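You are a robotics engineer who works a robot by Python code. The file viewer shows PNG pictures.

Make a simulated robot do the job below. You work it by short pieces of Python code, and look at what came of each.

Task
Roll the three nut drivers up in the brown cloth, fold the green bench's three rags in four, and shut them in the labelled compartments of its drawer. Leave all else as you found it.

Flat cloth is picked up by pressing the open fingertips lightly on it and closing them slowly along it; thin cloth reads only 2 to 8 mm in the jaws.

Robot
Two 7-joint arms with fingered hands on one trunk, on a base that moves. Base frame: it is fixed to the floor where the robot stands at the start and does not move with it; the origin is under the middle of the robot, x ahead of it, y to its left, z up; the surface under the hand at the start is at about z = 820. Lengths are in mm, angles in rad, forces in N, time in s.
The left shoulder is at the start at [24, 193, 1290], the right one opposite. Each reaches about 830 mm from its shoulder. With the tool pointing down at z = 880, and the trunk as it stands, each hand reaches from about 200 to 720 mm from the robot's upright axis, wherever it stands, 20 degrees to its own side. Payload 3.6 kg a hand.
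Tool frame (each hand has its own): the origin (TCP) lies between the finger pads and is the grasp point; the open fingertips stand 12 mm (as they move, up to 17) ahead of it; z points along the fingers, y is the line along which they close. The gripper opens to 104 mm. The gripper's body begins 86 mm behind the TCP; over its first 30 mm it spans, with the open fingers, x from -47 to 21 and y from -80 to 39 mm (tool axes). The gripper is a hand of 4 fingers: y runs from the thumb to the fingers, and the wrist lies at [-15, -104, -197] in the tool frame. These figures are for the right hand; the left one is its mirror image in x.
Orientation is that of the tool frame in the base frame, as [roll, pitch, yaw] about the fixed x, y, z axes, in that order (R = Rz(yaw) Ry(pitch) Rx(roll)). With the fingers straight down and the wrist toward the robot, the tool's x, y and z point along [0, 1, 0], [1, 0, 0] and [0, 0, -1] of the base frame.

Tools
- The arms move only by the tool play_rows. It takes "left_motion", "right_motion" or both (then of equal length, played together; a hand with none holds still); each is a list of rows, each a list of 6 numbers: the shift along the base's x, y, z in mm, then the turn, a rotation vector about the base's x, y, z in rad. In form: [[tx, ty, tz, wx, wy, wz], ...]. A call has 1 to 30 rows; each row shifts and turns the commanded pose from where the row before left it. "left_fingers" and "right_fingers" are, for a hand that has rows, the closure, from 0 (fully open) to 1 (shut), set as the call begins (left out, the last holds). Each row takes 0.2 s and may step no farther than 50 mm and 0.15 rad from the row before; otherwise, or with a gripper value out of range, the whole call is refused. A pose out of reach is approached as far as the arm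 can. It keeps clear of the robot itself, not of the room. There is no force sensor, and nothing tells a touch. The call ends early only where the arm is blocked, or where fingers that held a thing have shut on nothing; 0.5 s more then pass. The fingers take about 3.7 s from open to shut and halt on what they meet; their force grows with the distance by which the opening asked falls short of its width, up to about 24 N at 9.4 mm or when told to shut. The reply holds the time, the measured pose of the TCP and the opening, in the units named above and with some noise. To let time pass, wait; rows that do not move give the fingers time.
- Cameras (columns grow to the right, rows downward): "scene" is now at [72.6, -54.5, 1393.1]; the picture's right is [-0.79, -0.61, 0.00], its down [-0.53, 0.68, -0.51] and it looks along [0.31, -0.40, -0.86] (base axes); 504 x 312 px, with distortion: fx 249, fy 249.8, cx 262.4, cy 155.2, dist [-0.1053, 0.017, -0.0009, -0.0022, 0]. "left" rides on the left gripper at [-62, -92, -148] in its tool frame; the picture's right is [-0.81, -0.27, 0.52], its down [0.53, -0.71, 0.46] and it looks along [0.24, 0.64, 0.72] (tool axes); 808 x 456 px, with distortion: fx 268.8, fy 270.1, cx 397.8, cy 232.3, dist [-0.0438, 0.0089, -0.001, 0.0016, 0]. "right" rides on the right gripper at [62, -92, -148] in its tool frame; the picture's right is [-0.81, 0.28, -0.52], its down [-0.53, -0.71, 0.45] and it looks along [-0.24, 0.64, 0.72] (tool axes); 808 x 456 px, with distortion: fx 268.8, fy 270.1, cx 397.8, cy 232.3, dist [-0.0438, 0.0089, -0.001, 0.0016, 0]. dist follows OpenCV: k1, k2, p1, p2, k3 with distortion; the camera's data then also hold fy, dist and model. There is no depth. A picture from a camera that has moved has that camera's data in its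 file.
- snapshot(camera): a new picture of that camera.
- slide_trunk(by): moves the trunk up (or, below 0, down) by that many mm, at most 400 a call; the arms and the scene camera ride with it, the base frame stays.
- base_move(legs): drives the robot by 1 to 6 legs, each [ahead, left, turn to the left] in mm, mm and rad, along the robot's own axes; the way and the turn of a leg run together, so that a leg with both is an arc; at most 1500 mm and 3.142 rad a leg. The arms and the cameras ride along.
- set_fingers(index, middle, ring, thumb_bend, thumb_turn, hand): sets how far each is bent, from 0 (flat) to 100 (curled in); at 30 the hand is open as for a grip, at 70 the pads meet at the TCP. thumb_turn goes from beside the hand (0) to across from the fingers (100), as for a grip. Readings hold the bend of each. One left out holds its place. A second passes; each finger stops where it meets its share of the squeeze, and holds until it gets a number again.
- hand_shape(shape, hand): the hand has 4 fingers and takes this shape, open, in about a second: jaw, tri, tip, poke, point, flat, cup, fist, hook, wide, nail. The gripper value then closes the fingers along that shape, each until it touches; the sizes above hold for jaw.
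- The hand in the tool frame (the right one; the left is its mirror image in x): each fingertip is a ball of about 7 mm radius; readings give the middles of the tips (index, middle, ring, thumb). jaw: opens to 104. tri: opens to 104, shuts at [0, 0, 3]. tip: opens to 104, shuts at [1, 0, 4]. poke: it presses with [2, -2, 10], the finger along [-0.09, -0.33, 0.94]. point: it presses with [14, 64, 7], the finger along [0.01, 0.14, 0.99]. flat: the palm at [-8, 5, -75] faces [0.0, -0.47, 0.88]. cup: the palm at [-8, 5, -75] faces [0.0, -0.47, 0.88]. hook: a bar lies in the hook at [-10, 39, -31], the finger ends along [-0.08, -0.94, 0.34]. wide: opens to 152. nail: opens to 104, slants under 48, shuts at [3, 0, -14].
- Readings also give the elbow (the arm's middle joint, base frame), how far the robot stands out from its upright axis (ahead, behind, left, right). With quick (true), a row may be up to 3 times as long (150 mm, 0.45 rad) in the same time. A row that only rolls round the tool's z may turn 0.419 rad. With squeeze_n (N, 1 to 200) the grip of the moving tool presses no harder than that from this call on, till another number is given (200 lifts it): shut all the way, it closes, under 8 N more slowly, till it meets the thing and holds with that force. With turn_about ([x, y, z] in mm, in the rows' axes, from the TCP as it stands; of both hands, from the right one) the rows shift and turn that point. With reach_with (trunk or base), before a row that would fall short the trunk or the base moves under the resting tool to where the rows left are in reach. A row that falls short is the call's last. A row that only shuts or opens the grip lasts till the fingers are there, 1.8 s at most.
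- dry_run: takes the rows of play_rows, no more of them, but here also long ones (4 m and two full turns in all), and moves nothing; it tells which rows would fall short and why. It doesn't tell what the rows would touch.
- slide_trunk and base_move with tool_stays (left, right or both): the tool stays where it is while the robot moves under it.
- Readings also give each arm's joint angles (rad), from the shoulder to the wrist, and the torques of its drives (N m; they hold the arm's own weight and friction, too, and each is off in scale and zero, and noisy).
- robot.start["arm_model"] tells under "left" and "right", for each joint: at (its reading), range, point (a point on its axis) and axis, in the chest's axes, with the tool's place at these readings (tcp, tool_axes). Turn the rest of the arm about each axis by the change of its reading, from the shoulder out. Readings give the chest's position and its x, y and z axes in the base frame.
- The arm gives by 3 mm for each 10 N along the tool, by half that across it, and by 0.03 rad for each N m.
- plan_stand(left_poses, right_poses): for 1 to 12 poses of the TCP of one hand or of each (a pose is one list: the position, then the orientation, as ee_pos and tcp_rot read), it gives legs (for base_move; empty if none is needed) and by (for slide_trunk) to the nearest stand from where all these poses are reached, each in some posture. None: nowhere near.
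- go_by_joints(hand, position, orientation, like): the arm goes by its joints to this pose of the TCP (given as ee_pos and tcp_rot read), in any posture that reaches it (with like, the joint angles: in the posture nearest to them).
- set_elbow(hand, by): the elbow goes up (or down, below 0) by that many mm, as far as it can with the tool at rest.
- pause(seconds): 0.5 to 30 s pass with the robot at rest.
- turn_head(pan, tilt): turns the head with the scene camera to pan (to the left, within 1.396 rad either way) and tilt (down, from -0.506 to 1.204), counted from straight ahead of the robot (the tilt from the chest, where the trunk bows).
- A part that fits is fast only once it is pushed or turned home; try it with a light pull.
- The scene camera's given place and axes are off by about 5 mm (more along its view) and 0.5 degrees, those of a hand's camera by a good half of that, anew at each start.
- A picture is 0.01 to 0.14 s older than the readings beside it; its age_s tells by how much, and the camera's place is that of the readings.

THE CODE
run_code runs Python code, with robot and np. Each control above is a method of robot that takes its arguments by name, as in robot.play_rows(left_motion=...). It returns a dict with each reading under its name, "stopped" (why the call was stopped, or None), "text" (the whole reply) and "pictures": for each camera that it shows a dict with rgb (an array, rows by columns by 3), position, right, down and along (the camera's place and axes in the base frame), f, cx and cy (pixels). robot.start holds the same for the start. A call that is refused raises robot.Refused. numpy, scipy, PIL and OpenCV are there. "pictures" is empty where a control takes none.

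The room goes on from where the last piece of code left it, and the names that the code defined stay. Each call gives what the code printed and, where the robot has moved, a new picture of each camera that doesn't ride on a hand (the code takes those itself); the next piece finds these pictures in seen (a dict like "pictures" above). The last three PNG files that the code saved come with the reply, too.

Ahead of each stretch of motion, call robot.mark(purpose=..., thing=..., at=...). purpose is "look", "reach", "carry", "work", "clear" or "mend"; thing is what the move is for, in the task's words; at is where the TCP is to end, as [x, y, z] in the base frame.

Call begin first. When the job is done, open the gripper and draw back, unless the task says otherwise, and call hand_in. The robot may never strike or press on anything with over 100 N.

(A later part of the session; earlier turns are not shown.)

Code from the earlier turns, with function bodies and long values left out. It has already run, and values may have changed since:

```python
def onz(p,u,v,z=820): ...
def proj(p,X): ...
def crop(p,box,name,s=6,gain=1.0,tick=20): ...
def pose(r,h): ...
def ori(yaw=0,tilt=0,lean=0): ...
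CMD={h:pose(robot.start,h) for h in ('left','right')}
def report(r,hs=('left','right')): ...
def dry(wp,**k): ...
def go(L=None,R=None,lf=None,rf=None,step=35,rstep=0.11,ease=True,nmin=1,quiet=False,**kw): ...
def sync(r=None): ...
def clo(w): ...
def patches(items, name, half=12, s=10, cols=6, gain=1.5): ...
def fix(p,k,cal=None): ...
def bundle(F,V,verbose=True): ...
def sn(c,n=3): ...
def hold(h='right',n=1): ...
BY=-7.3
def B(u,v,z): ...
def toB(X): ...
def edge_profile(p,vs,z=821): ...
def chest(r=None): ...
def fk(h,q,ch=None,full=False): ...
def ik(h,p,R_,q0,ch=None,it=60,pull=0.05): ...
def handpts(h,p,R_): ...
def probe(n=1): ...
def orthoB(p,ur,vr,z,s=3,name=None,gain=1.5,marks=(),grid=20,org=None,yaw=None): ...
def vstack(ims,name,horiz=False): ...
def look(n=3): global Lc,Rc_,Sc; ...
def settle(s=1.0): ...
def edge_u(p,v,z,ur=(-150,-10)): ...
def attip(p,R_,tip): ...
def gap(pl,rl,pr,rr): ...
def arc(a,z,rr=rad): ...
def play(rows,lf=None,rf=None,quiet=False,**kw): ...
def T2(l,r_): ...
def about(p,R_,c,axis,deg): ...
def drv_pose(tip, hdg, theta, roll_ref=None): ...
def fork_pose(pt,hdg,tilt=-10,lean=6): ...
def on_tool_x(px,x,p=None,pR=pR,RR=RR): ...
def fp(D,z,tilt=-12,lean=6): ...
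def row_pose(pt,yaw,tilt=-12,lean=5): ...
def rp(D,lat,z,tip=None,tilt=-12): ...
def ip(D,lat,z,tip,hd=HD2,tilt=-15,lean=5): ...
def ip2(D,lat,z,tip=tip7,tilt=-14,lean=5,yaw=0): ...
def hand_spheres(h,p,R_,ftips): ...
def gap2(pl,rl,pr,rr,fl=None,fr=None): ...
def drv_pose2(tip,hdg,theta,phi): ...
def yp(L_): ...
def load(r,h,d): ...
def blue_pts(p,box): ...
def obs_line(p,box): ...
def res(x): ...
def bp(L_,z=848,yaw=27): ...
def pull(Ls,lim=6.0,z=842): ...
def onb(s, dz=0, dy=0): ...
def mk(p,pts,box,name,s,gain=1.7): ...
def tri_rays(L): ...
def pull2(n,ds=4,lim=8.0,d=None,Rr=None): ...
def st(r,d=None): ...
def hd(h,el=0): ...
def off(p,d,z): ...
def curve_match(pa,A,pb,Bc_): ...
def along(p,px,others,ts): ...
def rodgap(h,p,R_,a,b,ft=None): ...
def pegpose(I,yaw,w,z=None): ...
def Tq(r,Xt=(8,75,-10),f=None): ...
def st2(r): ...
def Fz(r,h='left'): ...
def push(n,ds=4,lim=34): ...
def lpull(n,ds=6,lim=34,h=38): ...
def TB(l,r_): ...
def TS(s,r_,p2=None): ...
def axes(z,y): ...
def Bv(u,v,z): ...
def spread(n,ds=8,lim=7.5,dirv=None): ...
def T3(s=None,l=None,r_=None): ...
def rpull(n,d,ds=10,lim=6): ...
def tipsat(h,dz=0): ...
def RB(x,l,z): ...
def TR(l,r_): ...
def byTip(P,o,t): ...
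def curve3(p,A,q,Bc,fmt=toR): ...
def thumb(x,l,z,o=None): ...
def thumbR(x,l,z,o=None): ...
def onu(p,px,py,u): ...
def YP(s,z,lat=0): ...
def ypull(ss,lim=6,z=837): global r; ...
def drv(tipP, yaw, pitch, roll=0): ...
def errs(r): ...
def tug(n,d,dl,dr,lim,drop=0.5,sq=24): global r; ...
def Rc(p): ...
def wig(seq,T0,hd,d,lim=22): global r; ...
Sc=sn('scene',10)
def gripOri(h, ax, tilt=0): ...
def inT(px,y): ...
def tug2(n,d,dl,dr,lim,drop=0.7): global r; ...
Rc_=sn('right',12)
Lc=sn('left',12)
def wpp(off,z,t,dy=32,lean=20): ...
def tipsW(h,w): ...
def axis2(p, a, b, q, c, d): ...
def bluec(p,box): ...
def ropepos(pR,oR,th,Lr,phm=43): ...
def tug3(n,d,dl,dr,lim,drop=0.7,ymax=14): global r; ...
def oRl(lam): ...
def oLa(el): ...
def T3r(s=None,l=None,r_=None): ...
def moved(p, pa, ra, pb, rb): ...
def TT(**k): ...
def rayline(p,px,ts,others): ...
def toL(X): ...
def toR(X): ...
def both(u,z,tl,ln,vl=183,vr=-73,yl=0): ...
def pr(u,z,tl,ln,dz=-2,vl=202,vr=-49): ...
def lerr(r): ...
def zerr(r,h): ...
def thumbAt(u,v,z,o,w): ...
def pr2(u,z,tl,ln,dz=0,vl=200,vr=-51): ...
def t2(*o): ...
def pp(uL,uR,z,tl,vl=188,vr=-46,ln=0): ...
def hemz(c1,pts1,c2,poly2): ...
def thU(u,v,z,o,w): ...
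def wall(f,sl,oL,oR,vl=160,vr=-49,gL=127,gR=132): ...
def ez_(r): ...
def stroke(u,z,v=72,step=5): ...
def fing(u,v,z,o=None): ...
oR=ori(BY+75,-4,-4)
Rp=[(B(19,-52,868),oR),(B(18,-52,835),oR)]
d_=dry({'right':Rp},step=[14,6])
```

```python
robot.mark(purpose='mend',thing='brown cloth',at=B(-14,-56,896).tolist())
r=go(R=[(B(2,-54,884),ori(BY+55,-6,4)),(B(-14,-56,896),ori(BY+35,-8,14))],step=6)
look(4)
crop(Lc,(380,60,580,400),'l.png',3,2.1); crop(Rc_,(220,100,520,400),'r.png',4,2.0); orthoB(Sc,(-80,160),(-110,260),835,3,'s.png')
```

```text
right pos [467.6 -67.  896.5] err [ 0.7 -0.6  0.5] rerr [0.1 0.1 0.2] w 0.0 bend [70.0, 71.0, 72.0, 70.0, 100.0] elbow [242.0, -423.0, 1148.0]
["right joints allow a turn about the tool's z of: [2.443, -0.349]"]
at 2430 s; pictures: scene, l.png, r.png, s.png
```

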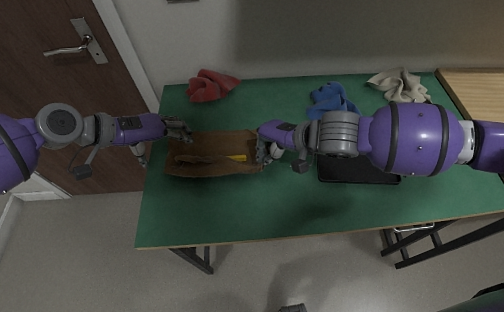

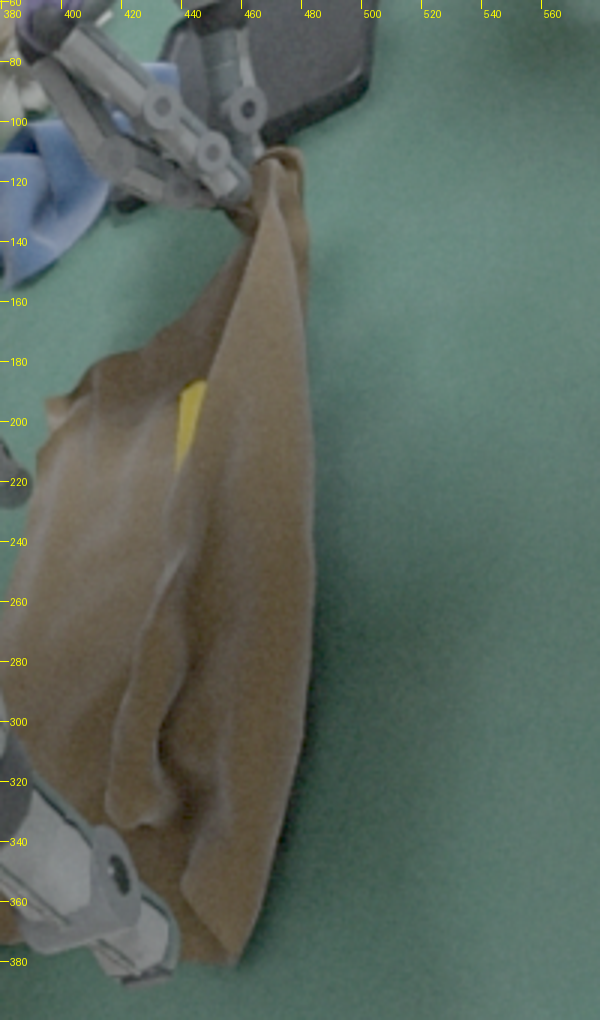

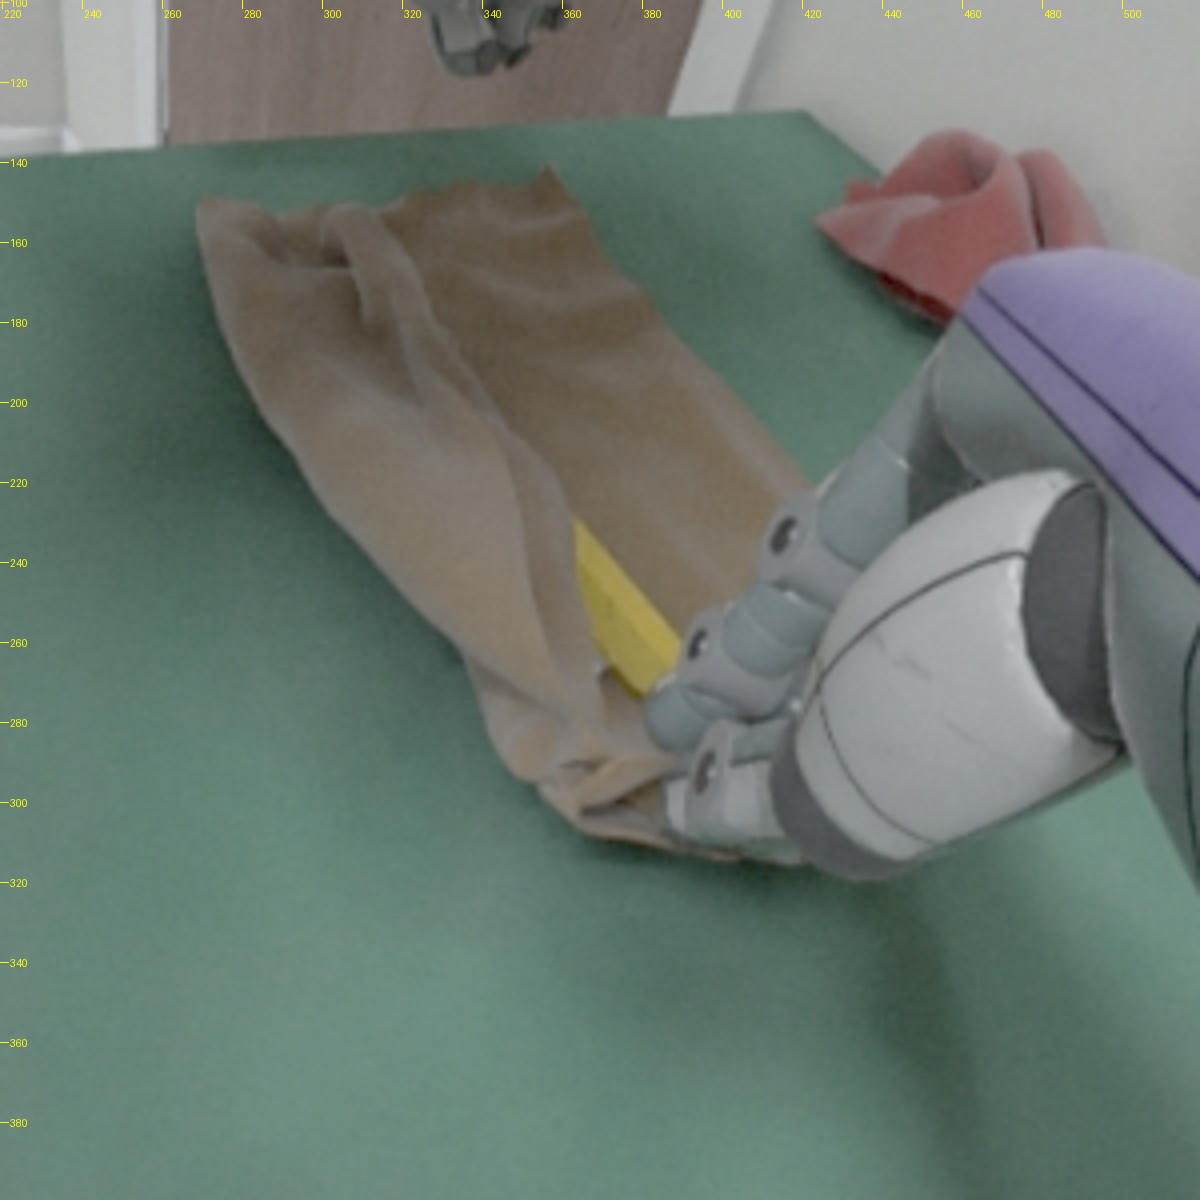

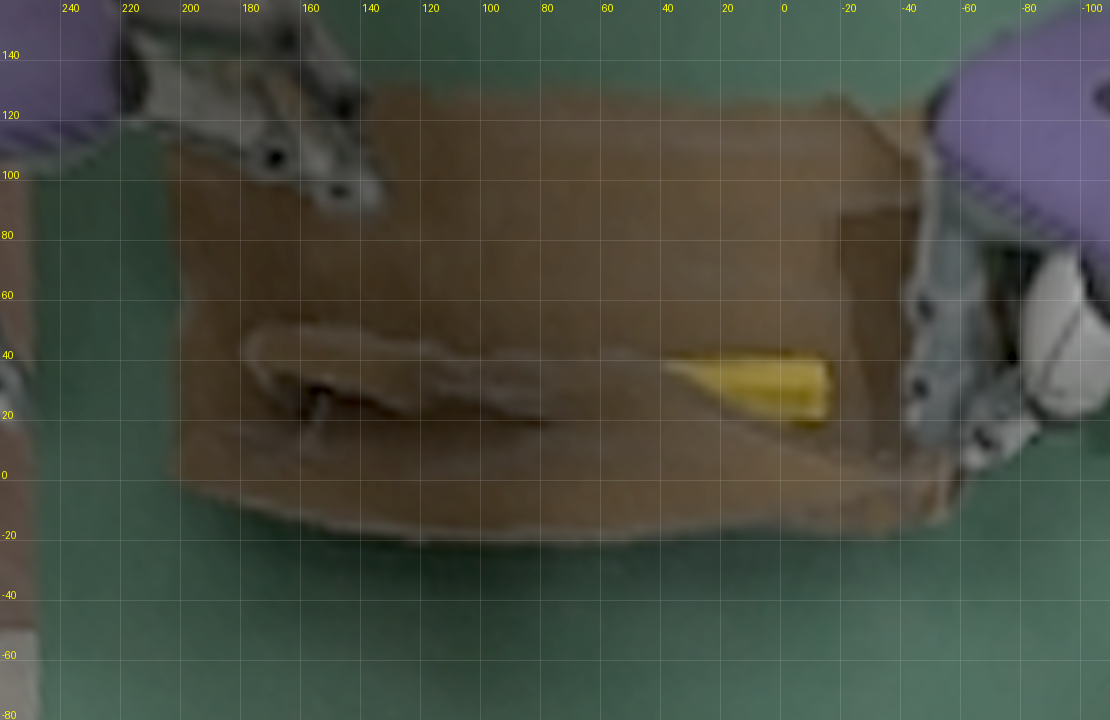

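```python
oL=ori(BY-78,-3,0)
Lp=[(B(70,70,880),oL),(B(72,53,837),oL)]
Rp=[(B(-16,-56,892),ori(BY+30,-8,18)),(B(-18,-56,886),ori(BY+25,-8,22))]
d_=dry({'left':Lp+[(B(36,53,836.5),oL)],'right':Rp+[(B(-28,-56,882),ori(BY+25,-8,22))]},step=12)
print(gap2(*Lp[-1],*Rp[-1]),gap2(B(16,53,836),oL,B(-34,-56,880),Rp[-1][1]))
if 'every row' in d_['text']:
    robot.mark(purpose='mend',thing='nut drivers',at=B(20,53,836).tolist())
    r=go(L=Lp,R=Rp,step=[10,8],lf=clo(12),nmin=14)
    r=go(L=[(B(40,53,836.5),oL)],R=[(B(-26,-56,883),ori(BY+25,-8,22))],step=5)
    look(4)
    crop(Lc,(340,100,620,456),'l.png',3,2.1); crop(Rc_,(220,100,520,400),'r.png',4,2.0); orthoB(Sc,(-80,160),(-110,260),835,3,'s.png')
```

```text
dry 20 every row is in reach
left fingertips at the last pose, as now bent (base frame): [[529.0, -23.0, 837.0], [546.0, -22.0, 836.0], [562.0, -21.0, 839.0], [526.0, 95.0, 831.0]]
right fingertips at the last pose, as now bent (base frame): [[453.0, -57.0, 881.0], [459.0, -71.0, 874.0], [461.0, -89.0, 872.0], [445.0, -68.0, 876.0]]
(np.float64(86.4), 2, 1) (np.float64(57.2), 2, 1)
left pos [565.8  31.6 836.5] err [-0.3  0.8 -0.5] rerr [-0.2 -0.1  0.1] w 10.9 bend [65.0, 66.0, 65.0, 66.0, 100.0] elbow [347.0, 284.0, 1149.0]
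right pos [463.3 -66.1 885.8] err [ 0.4 -0.2 -0.2] rerr [-0.2 -0.2 -0. ] w 0.0 bend [70.0, 71.0, 72.0, 70.0, 100.0] elbow [219.0, -423.0, 1126.0]
["left joints allow a turn about the tool's z of: [0.349, -0.349]", "right joints allow a turn about the tool's z of: [2.443, -5.585]"]
left pos [534.7  35.5 836.1] err [ 0.4  0.6 -0.4] rerr [-0.2 -0.2  0.1] w 10.9 bend [65.0, 66.0, 65.0, 66.0, 100.0] elbow [339.0, 314.0, 1158.0]
right pos [455.5 -66.1 882.6] err [ 0.5 -1.3 -0.4] rerr [-0.2 -0.2  0.1] w 0.0 bend [70.0, 71.0, 72.0, 70.0, 100.0] elbow [213.0, -425.0, 1124.0]
["left joints allow a turn about the tool's z of: [0.873, -0.175]", "right joints allow a turn about the tool's z of: [2.269, -5.585]"]
at 2439 s; pictures: scene, l.png, r.png, s.png
```

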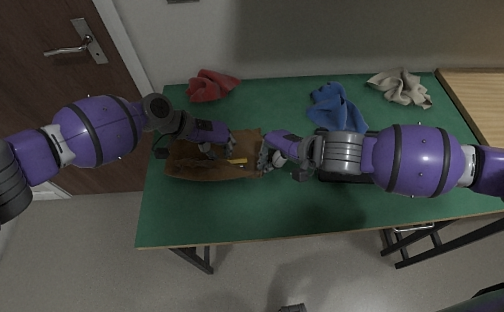

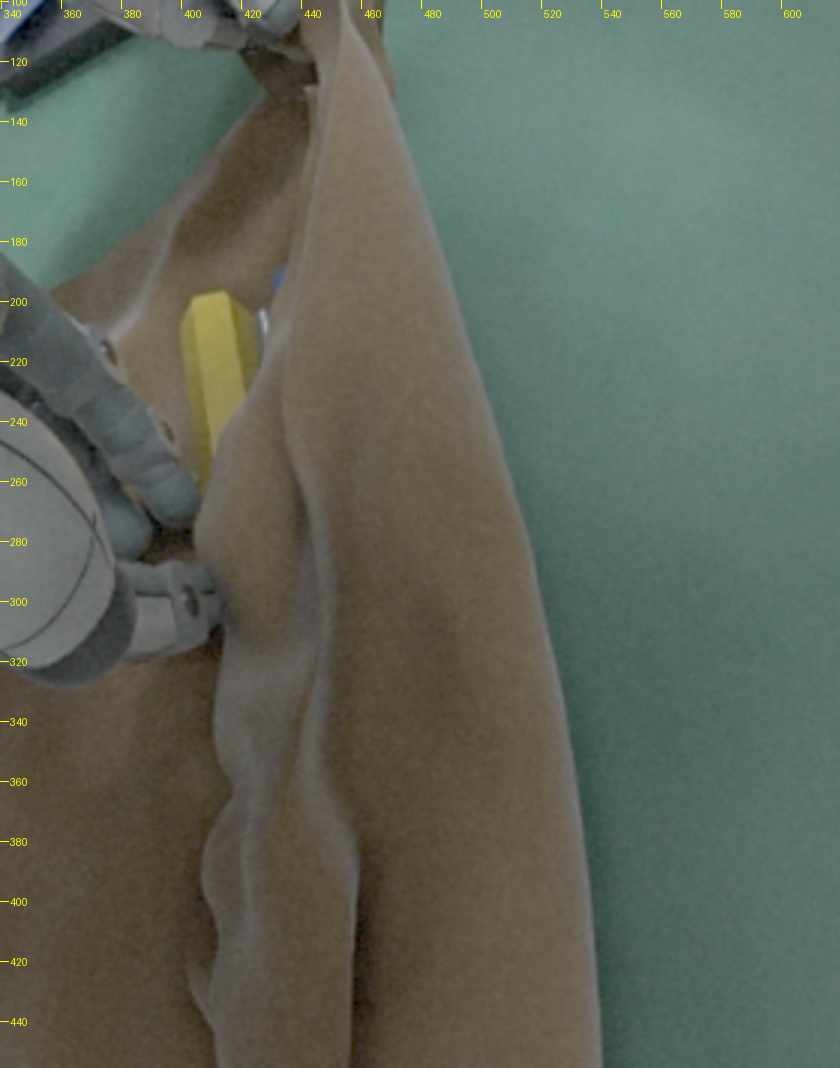

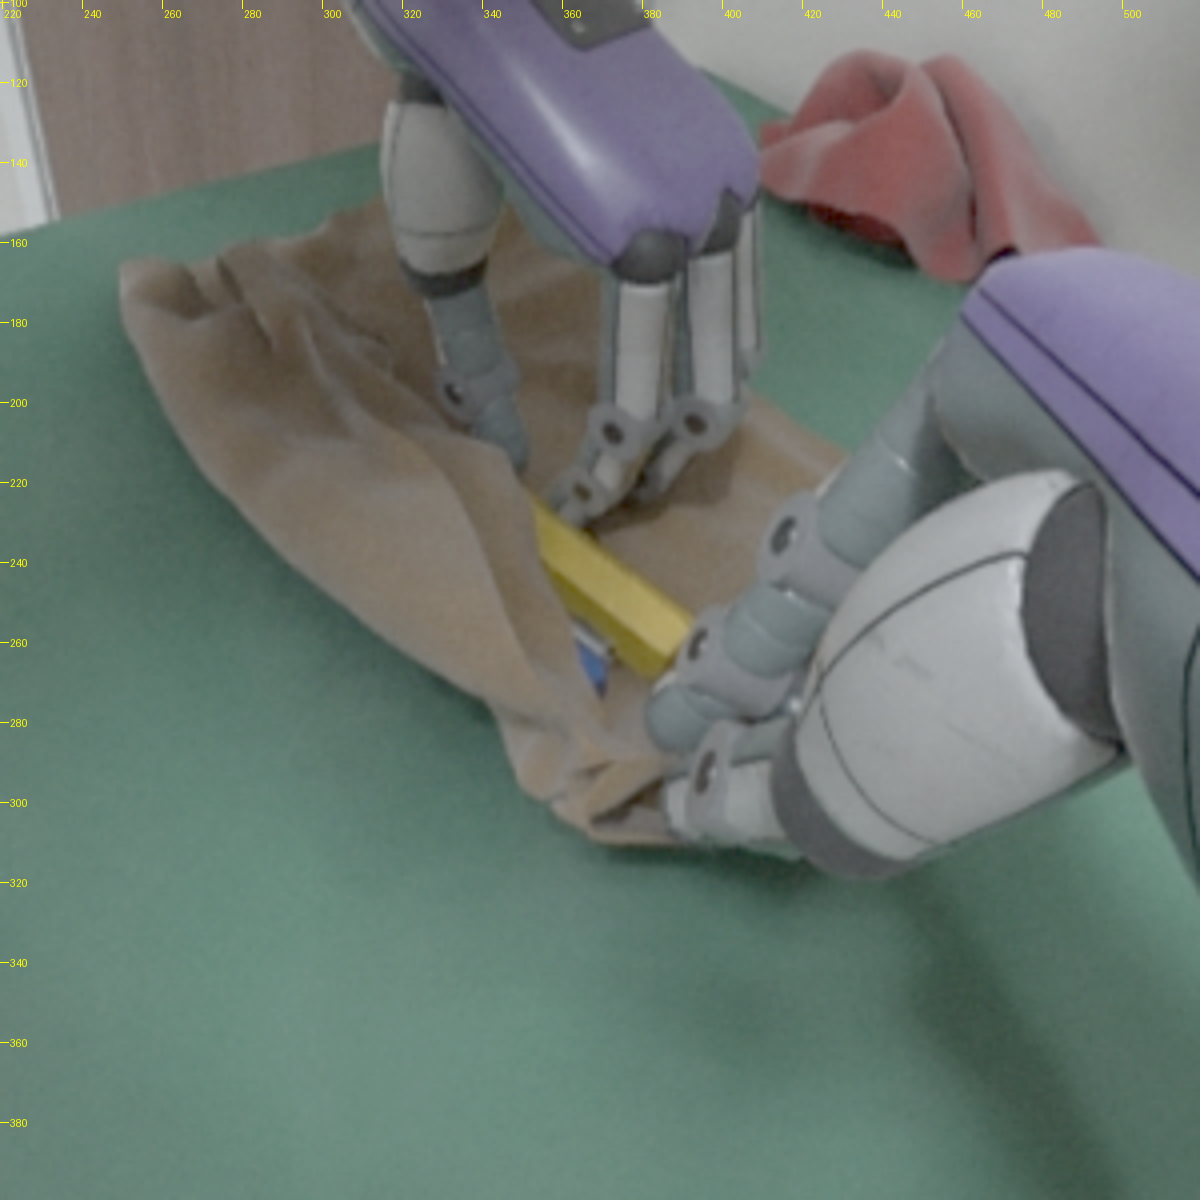

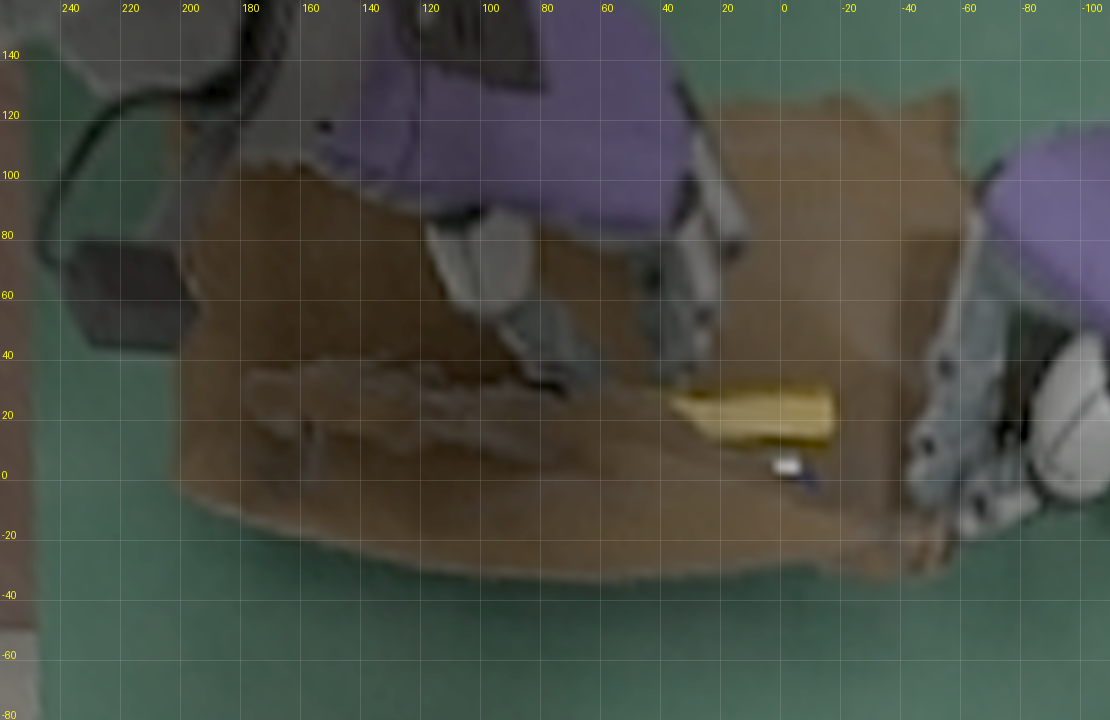

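```python
Rp=[(B(-36,-56,872),ori(BY+25,-8,22))]; Lp=[(B(18,55,836.5),oL)]
d_=dry({'left':Lp,'right':Rp},step=5); print(gap2(*Lp[-1],*Rp[-1]))
if 'every row' in d_['text']:
    robot.mark(purpose='mend',thing='nut drivers',at=Lp[-1][0].tolist())
    r=go(L=Lp,R=Rp,step=4)
    r=go(L=[(B(30,58,842),oL),(B(45,120,895),oL)],step=[6,20],quiet=True)
    look(4)
    crop(Lc,(340,100,620,456),'l.png',3,2.1); crop(Rc_,(220,100,520,400),'r.png',4,2.0); orthoB(Sc,(-80,160),(-110,260),835,3,'s.png')
```

```text
dry 6 every row is in reach
left fingertips at the last pose, as now bent (base frame): [[508.0, 27.0, 833.0], [525.0, 29.0, 833.0], [541.0, 30.0, 837.0], [512.0, 54.0, 832.0]]
right fingertips at the last pose, as now bent (base frame): [[445.0, -56.0, 871.0], [452.0, -71.0, 864.0], [453.0, -89.0, 862.0], [438.0, -68.0, 866.0]]
(np.float64(72.0), 2, 1)
left pos [512.7  40.7 836.4] err [-0.   1.  -0.1] rerr [-0.2 -0.2  0.1] w 10.9 bend [65.0, 66.0, 65.0, 66.0, 100.0] elbow [331.0, 333.0, 1162.0]
right pos [445.5 -64.8 872.4] err [ 0.4 -1.2  0.4] rerr [-0.2 -0.2  0.1] w 0.0 bend [70.0, 71.0, 72.0, 70.0, 100.0] elbow [206.0, -424.0, 1117.0]
["left joints allow a turn about the tool's z of: [1.222, -0.175]", "right joints allow a turn about the tool's z of: [2.269, -5.411]"]
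at 2443 s; pictures: scene, l.png, r.png, s.png
```

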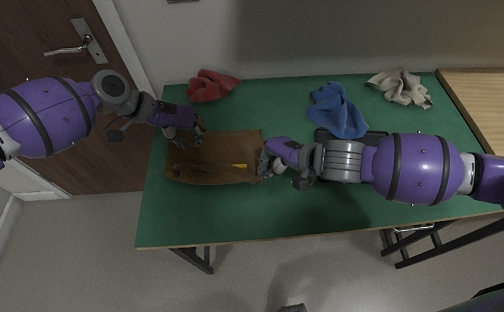

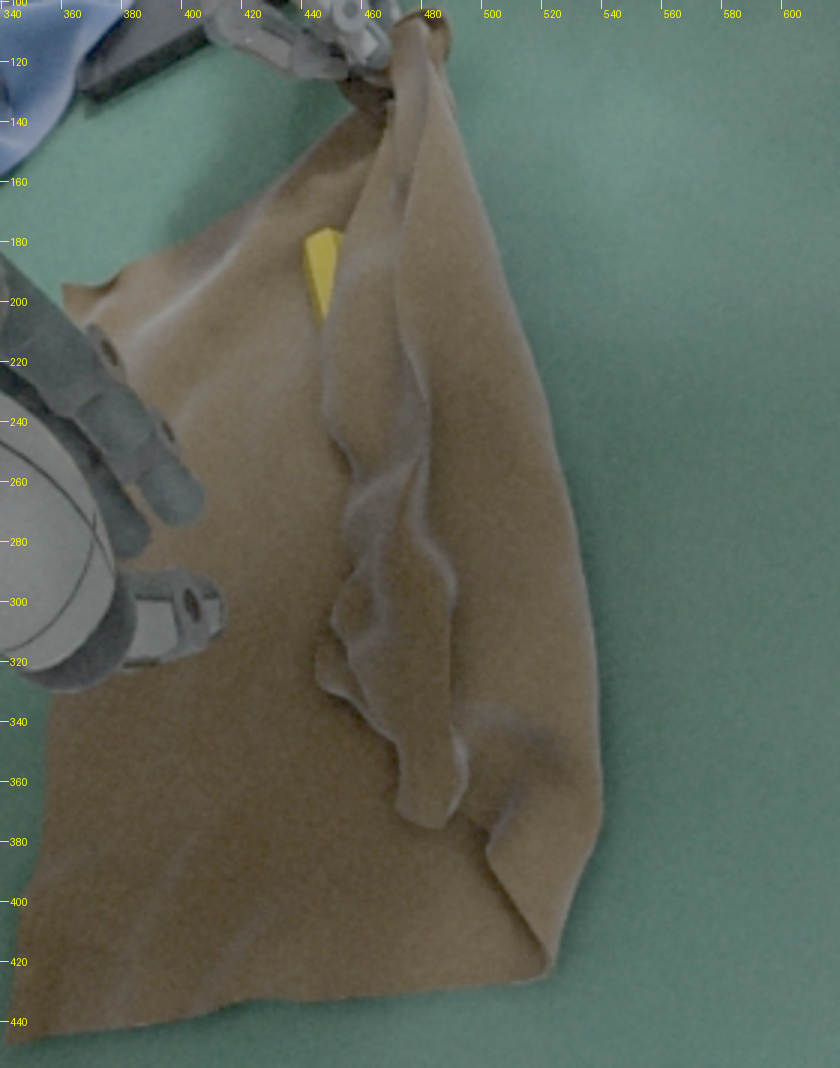

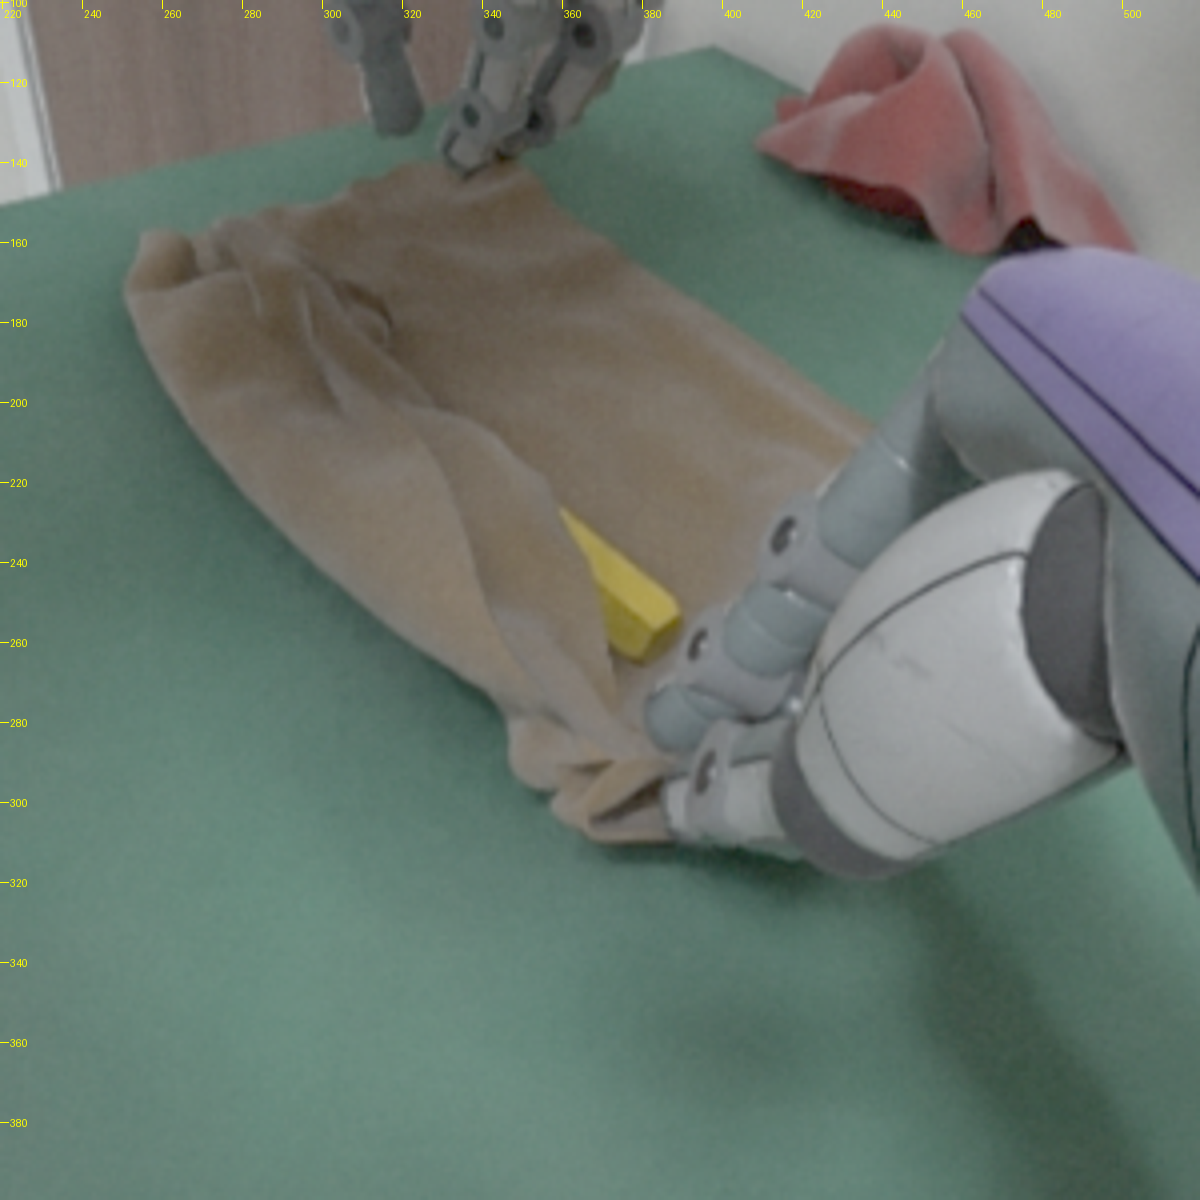

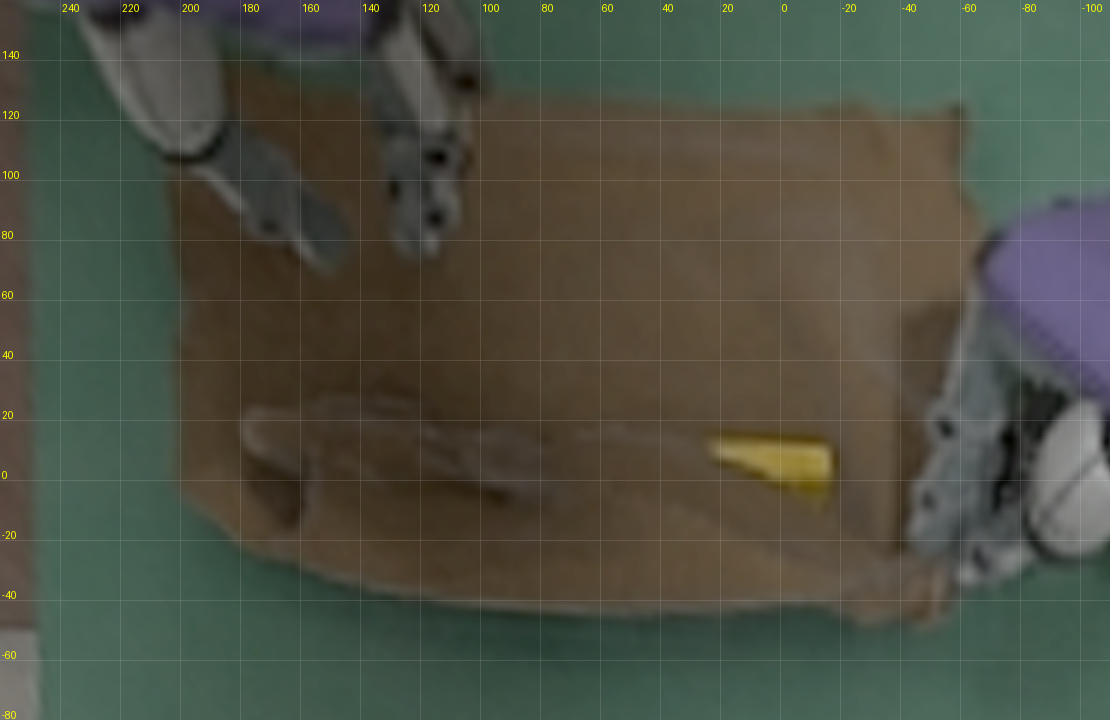

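```python
Rp=[(B(-14,-56,868),ori(BY+35,-6,16)),(B(0,-55,851),ori(BY+50,-4,8)),(B(3,-55,838),ori(BY+60,-4,2))]
d_=dry({'right':Rp},step=7)
if 'every row' in d_['text']:
    robot.mark(purpose='mend',thing='brown cloth',at=Rp[-1][0].tolist())
    r=go(R=Rp,step=7)
    look(3); crop(Lc,(400,100,560,280),'l0.png',5,2.1)
    r=go(R=[(B(3,-58,840),ori(BY+60,-4,2))],step=2,nmin=6,rf=clo(30),quiet=True)
    r=go(R=[(B(8,-64,880),ori(BY+60,-4,4))],step=9,quiet=True)
    look(4)
    crop(Lc,(340,100,620,456),'l.png',3,2.1); crop(Rc_,(220,100,520,400),'r.png',4,2.0); orthoB(Sc,(-80,160),(-110,260),835,3,'s.png')
```

```text
dry 10 every row is in reach
right fingertips at the last pose, as now bent (base frame): [[479.0, -62.0, 835.0], [494.0, -72.0, 833.0], [505.0, -86.0, 837.0], [481.0, -77.0, 833.0]]
right pos [483.9 -68.2 839.2] err [ 0.  -0.7  1.2] rerr [-0.1 -0.2 -0. ] w 0.0 bend [70.0, 71.0, 72.0, 70.0, 100.0] elbow [298.0, -388.0, 1174.0]
["right joints allow a turn about the tool's z of: [2.967, -0.175]"]
at 2449 s; pictures: scene, l.png, r.png, s.png
```

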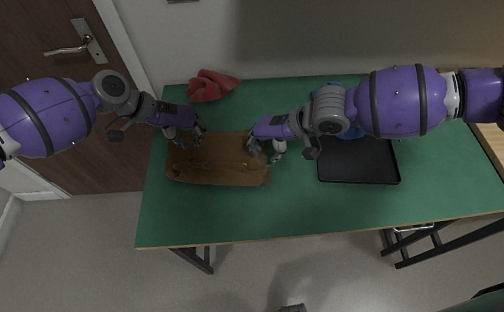

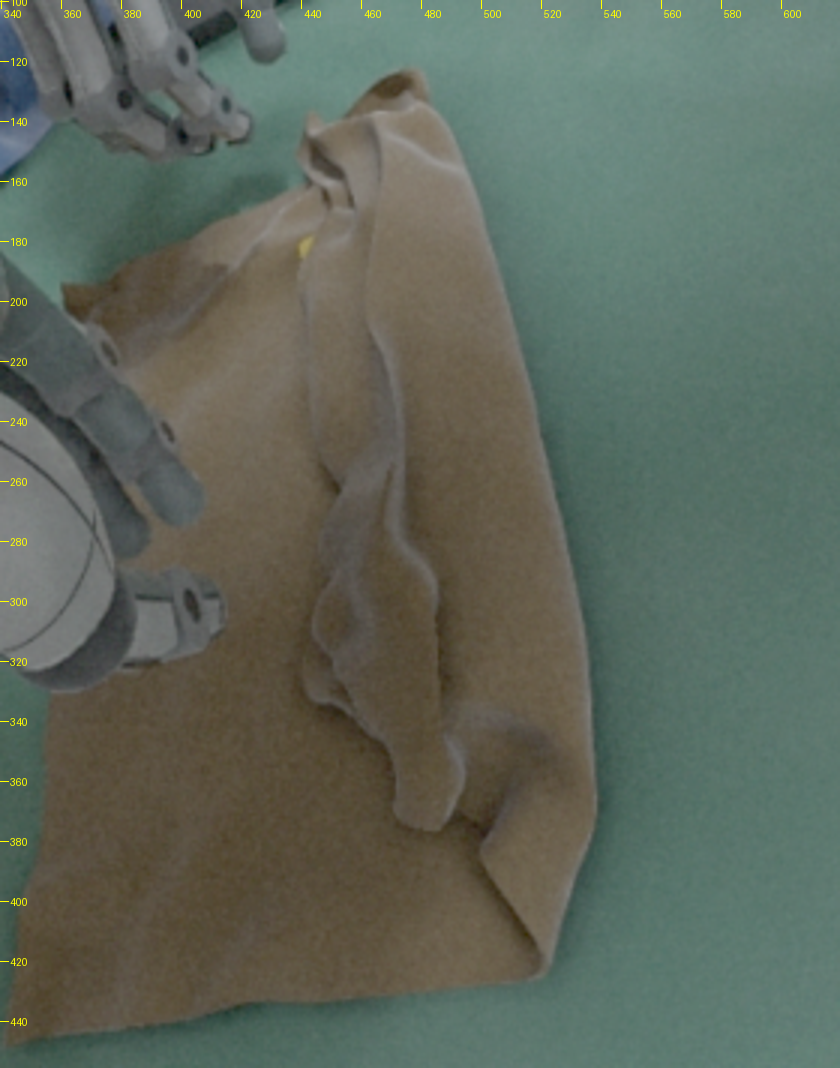

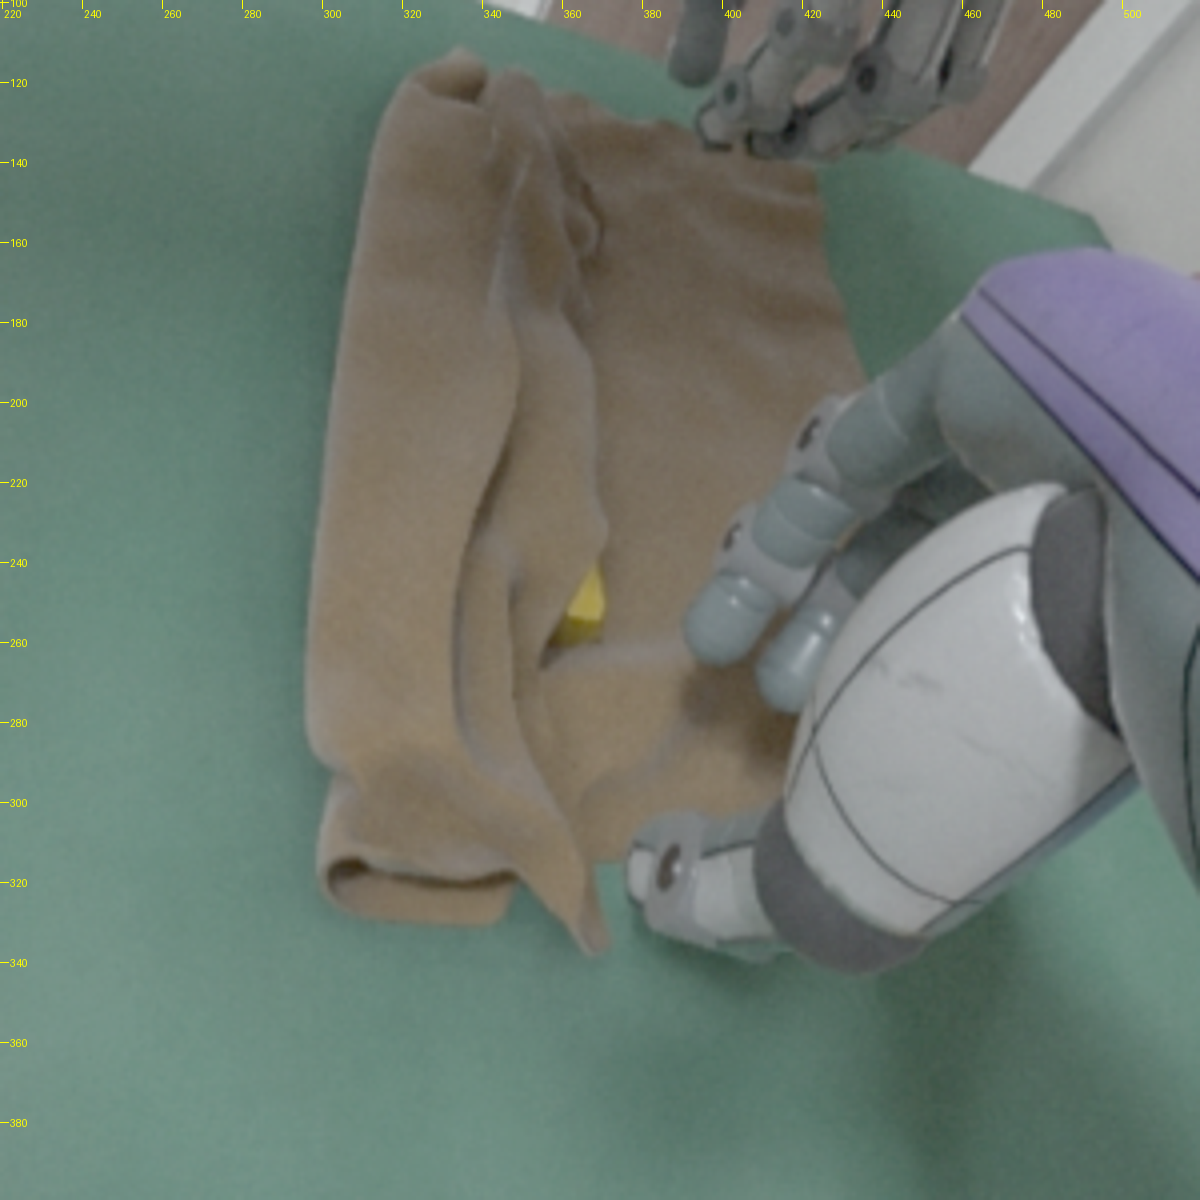

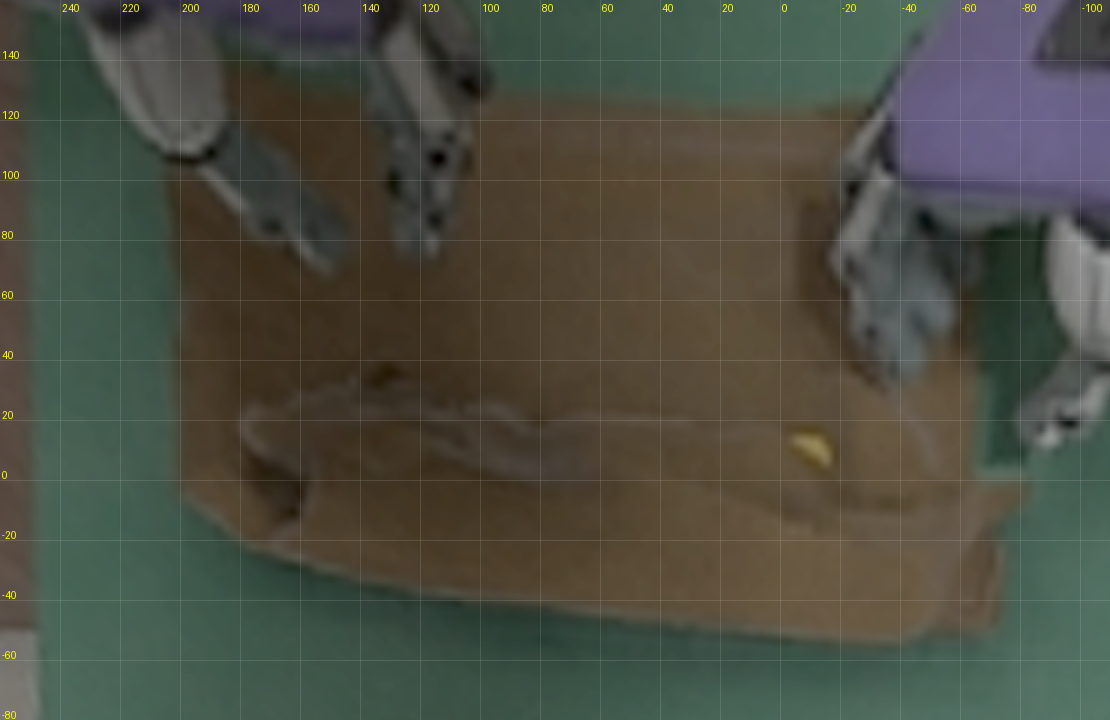

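```python
ok=False
for ps,ln in [(80,8),(72,10),(62,12)]:
    oL=ori(BY-ps,-3.2,ln); oR=ori(BY+ps,-3.2,-ln)
    Lp=[(B(112,160,870),oL),(B(117,160,842),oL)]; Rp=[(B(100,-22,870),oR),(B(105,-22,842),oR)]
    d_=dry({'left':Lp+[(B(117,160,831),oL),(B(118,151,830),oL)],'right':Rp+[(B(105,-22,831),oR),(B(106,-13,830),oR)]},step=[18,10,5,5])
    if 'every row' in d_['text']: ok=True; break
print(ps,ln,gap2(*Lp[-1],*Rp[-1]))
if ok:
    robot.mark(purpose='reach',thing='brown cloth',at=B(117,160,831).tolist())
    r=go(L=Lp,R=Rp,step=[16,10],lf=clo(48),rf=clo(48),quiet=True)
    r=go(L=[(B(117,160,831),oL)],R=[(B(105,-22,831),oR)],step=4)
    print([np.round(toB(t)) for t in tipsat('left')],[np.round(toB(t)) for t in tipsat('right')])
    look(3)
    crop(Lc,(320,190,520,390),'l.png',5,2.1); crop(Rc_,(290,190,490,390),'r.png',5,2.1)
```

```text
dry 15 every row is in reach
left fingertips at the last pose, as now bent (base frame): [[619.0, 110.0, 825.0], [636.0, 111.0, 828.0], [652.0, 112.0, 834.0], [624.0, 137.0, 826.0]]
right fingertips at the last pose, as now bent (base frame): [[593.0, -17.0, 827.0], [609.0, -22.0, 829.0], [624.0, -27.0, 834.0], [585.0, -62.0, 826.0]]
80 8 (np.float64(98.7), 2, 2)
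left pos [624.4 131.5 834.3] err [0.1 0.3 3.3] rerr [-0.1 -0.2 -0. ] w 46.2 bend [52.0, 52.0, 52.0, 53.0, 100.0] elbow [347.0, 280.0, 1146.0]
right pos [588.9 -47.9 835.1] err [-0.4 -0.1  4.1] rerr [-0.1 -0.3 -0.2] w 47.3 bend [52.0, 51.0, 51.0, 53.0, 100.0] elbow [345.0, -311.0, 1167.0]
["left joints allow a turn about the tool's z of: [0.0, -0.524]", "right joints allow a turn about the tool's z of: [0.0, -0.698]"]
[array([118., 128., 828.]), array([134., 131., 830.]), array([149., 135., 837.]), array([112., 191., 827.])] [array([106.,   9., 829.]), array([121.,   7., 830.]), array([137.,   5., 836.]), array([100., -54., 826.])]
at 2453 s; pictures: scene, l.png, r.png
```

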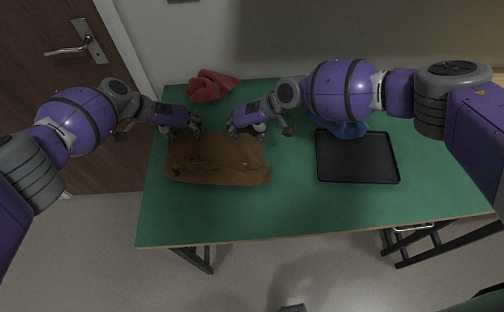

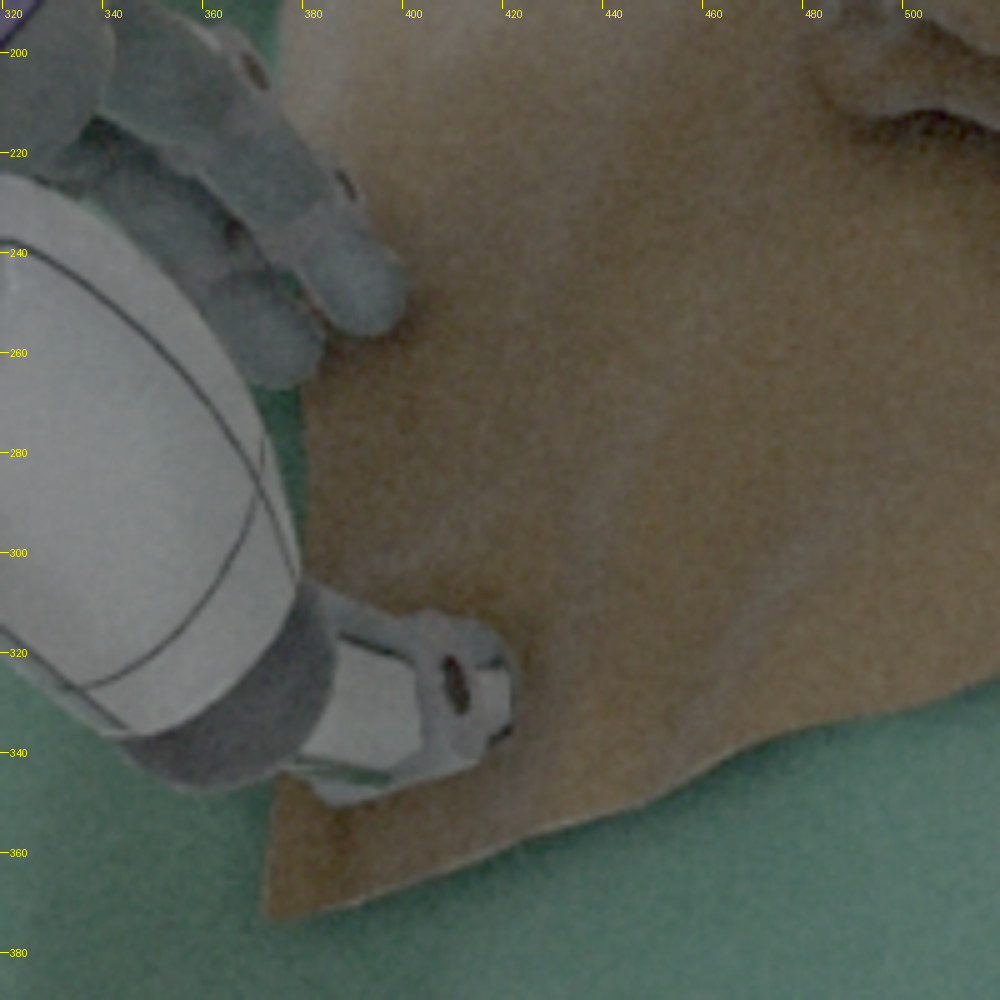

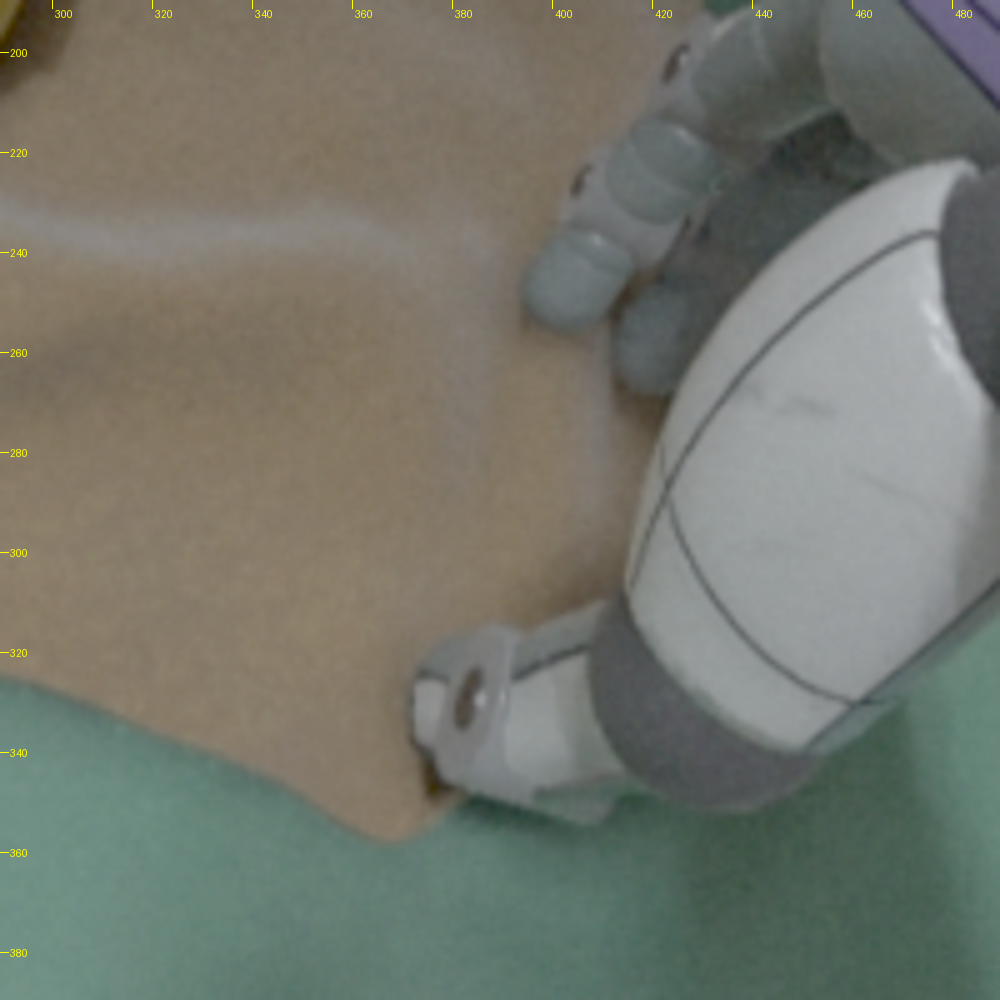

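```python
oL2=ori(BY-80,-3.5,8); oR2=ori(BY+80,-2.5,-8)
r=go(L=[(B(119,146,829.8),oL2)],R=[(B(107,-8,830.3),oR2)],step=2,nmin=8,lf=clo(18),rf=clo(18),squeeze_n=16)
r=go(L=[(B(119,146,831.5),oL2)],R=[(B(107,-8,832),oR2)],step=2,nmin=5,lf=1,rf=1,squeeze_n=20)
robot.mark(purpose='work',thing='brown cloth',at=B(108,150,862).tolist())
r=go(L=[(B(110,150,860),ori(BY-76,-4,6))],R=[(B(99,-12,860),ori(BY+76,-4,-6))],step=7)
look(3)
crop(Lc,(320,100,640,456),'l.png',3,2.1); crop(Rc_,(170,100,490,456),'r.png',3,2.1); orthoB(Sc,(-80,160),(-110,260),835,3,'s.png')
```

```text
left pos [624.5 117.5 832.6] err [0.  0.4 2.8] rerr [ 0.1 -0.1  0. ] w 7.8 bend [71.0, 70.0, 71.0, 65.0, 100.0] elbow [348.0, 273.0, 1145.0]
right pos [592.7 -34.1 832.4] err [-0.3  0.   2.1] rerr [-0.  -0.2 -0. ] w 12.3 bend [70.0, 69.0, 70.0, 65.0, 100.0] elbow [352.0, -295.0, 1169.0]
["left joints allow a turn about the tool's z of: [0.0, -0.524]", "right joints allow a turn about the tool's z of: [0.0, -0.698]"]
left pos [624.4 117.5 833.5] err [-0.1  0.4  2. ] rerr [ 0.  -0.1 -0.1] w 0.0 bend [70.0, 71.0, 72.0, 70.0, 100.0] elbow [347.0, 274.0, 1146.0]
right pos [593.1 -34.9 833.4] err [ 0.1 -0.8  1.4] rerr [-0.1 -0.3 -0.1] w 0.0 bend [71.0, 71.0, 71.0, 72.0, 100.0] elbow [352.0, -296.0, 1170.0]
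["left joints allow a turn about the tool's z of: [0.0, -0.524]", "right joints allow a turn about the tool's z of: [0.0, -0.698]"]
left pos [616.2 122.6 859.8] err [ 0.1  0.4 -0.2] rerr [-0.3 -0.1 -0.2] w 0.0 bend [70.0, 71.0, 71.0, 70.0, 100.0] elbow [341.0, 315.0, 1163.0]
right pos [585.  -38.5 860. ] err [ 0.4 -1.4  0. ] rerr [-0.1 -0.3  0.3] w 0.0 bend [69.0, 71.0, 72.0, 72.0, 100.0] elbow [353.0, -318.0, 1193.0]
["left joints allow a turn about the tool's z of: [0.349, -0.524]", "right joints allow a turn about the tool's z of: [0.0, -0.873]"]
at 2459 s; pictures: scene, l.png, r.png, s.png
```

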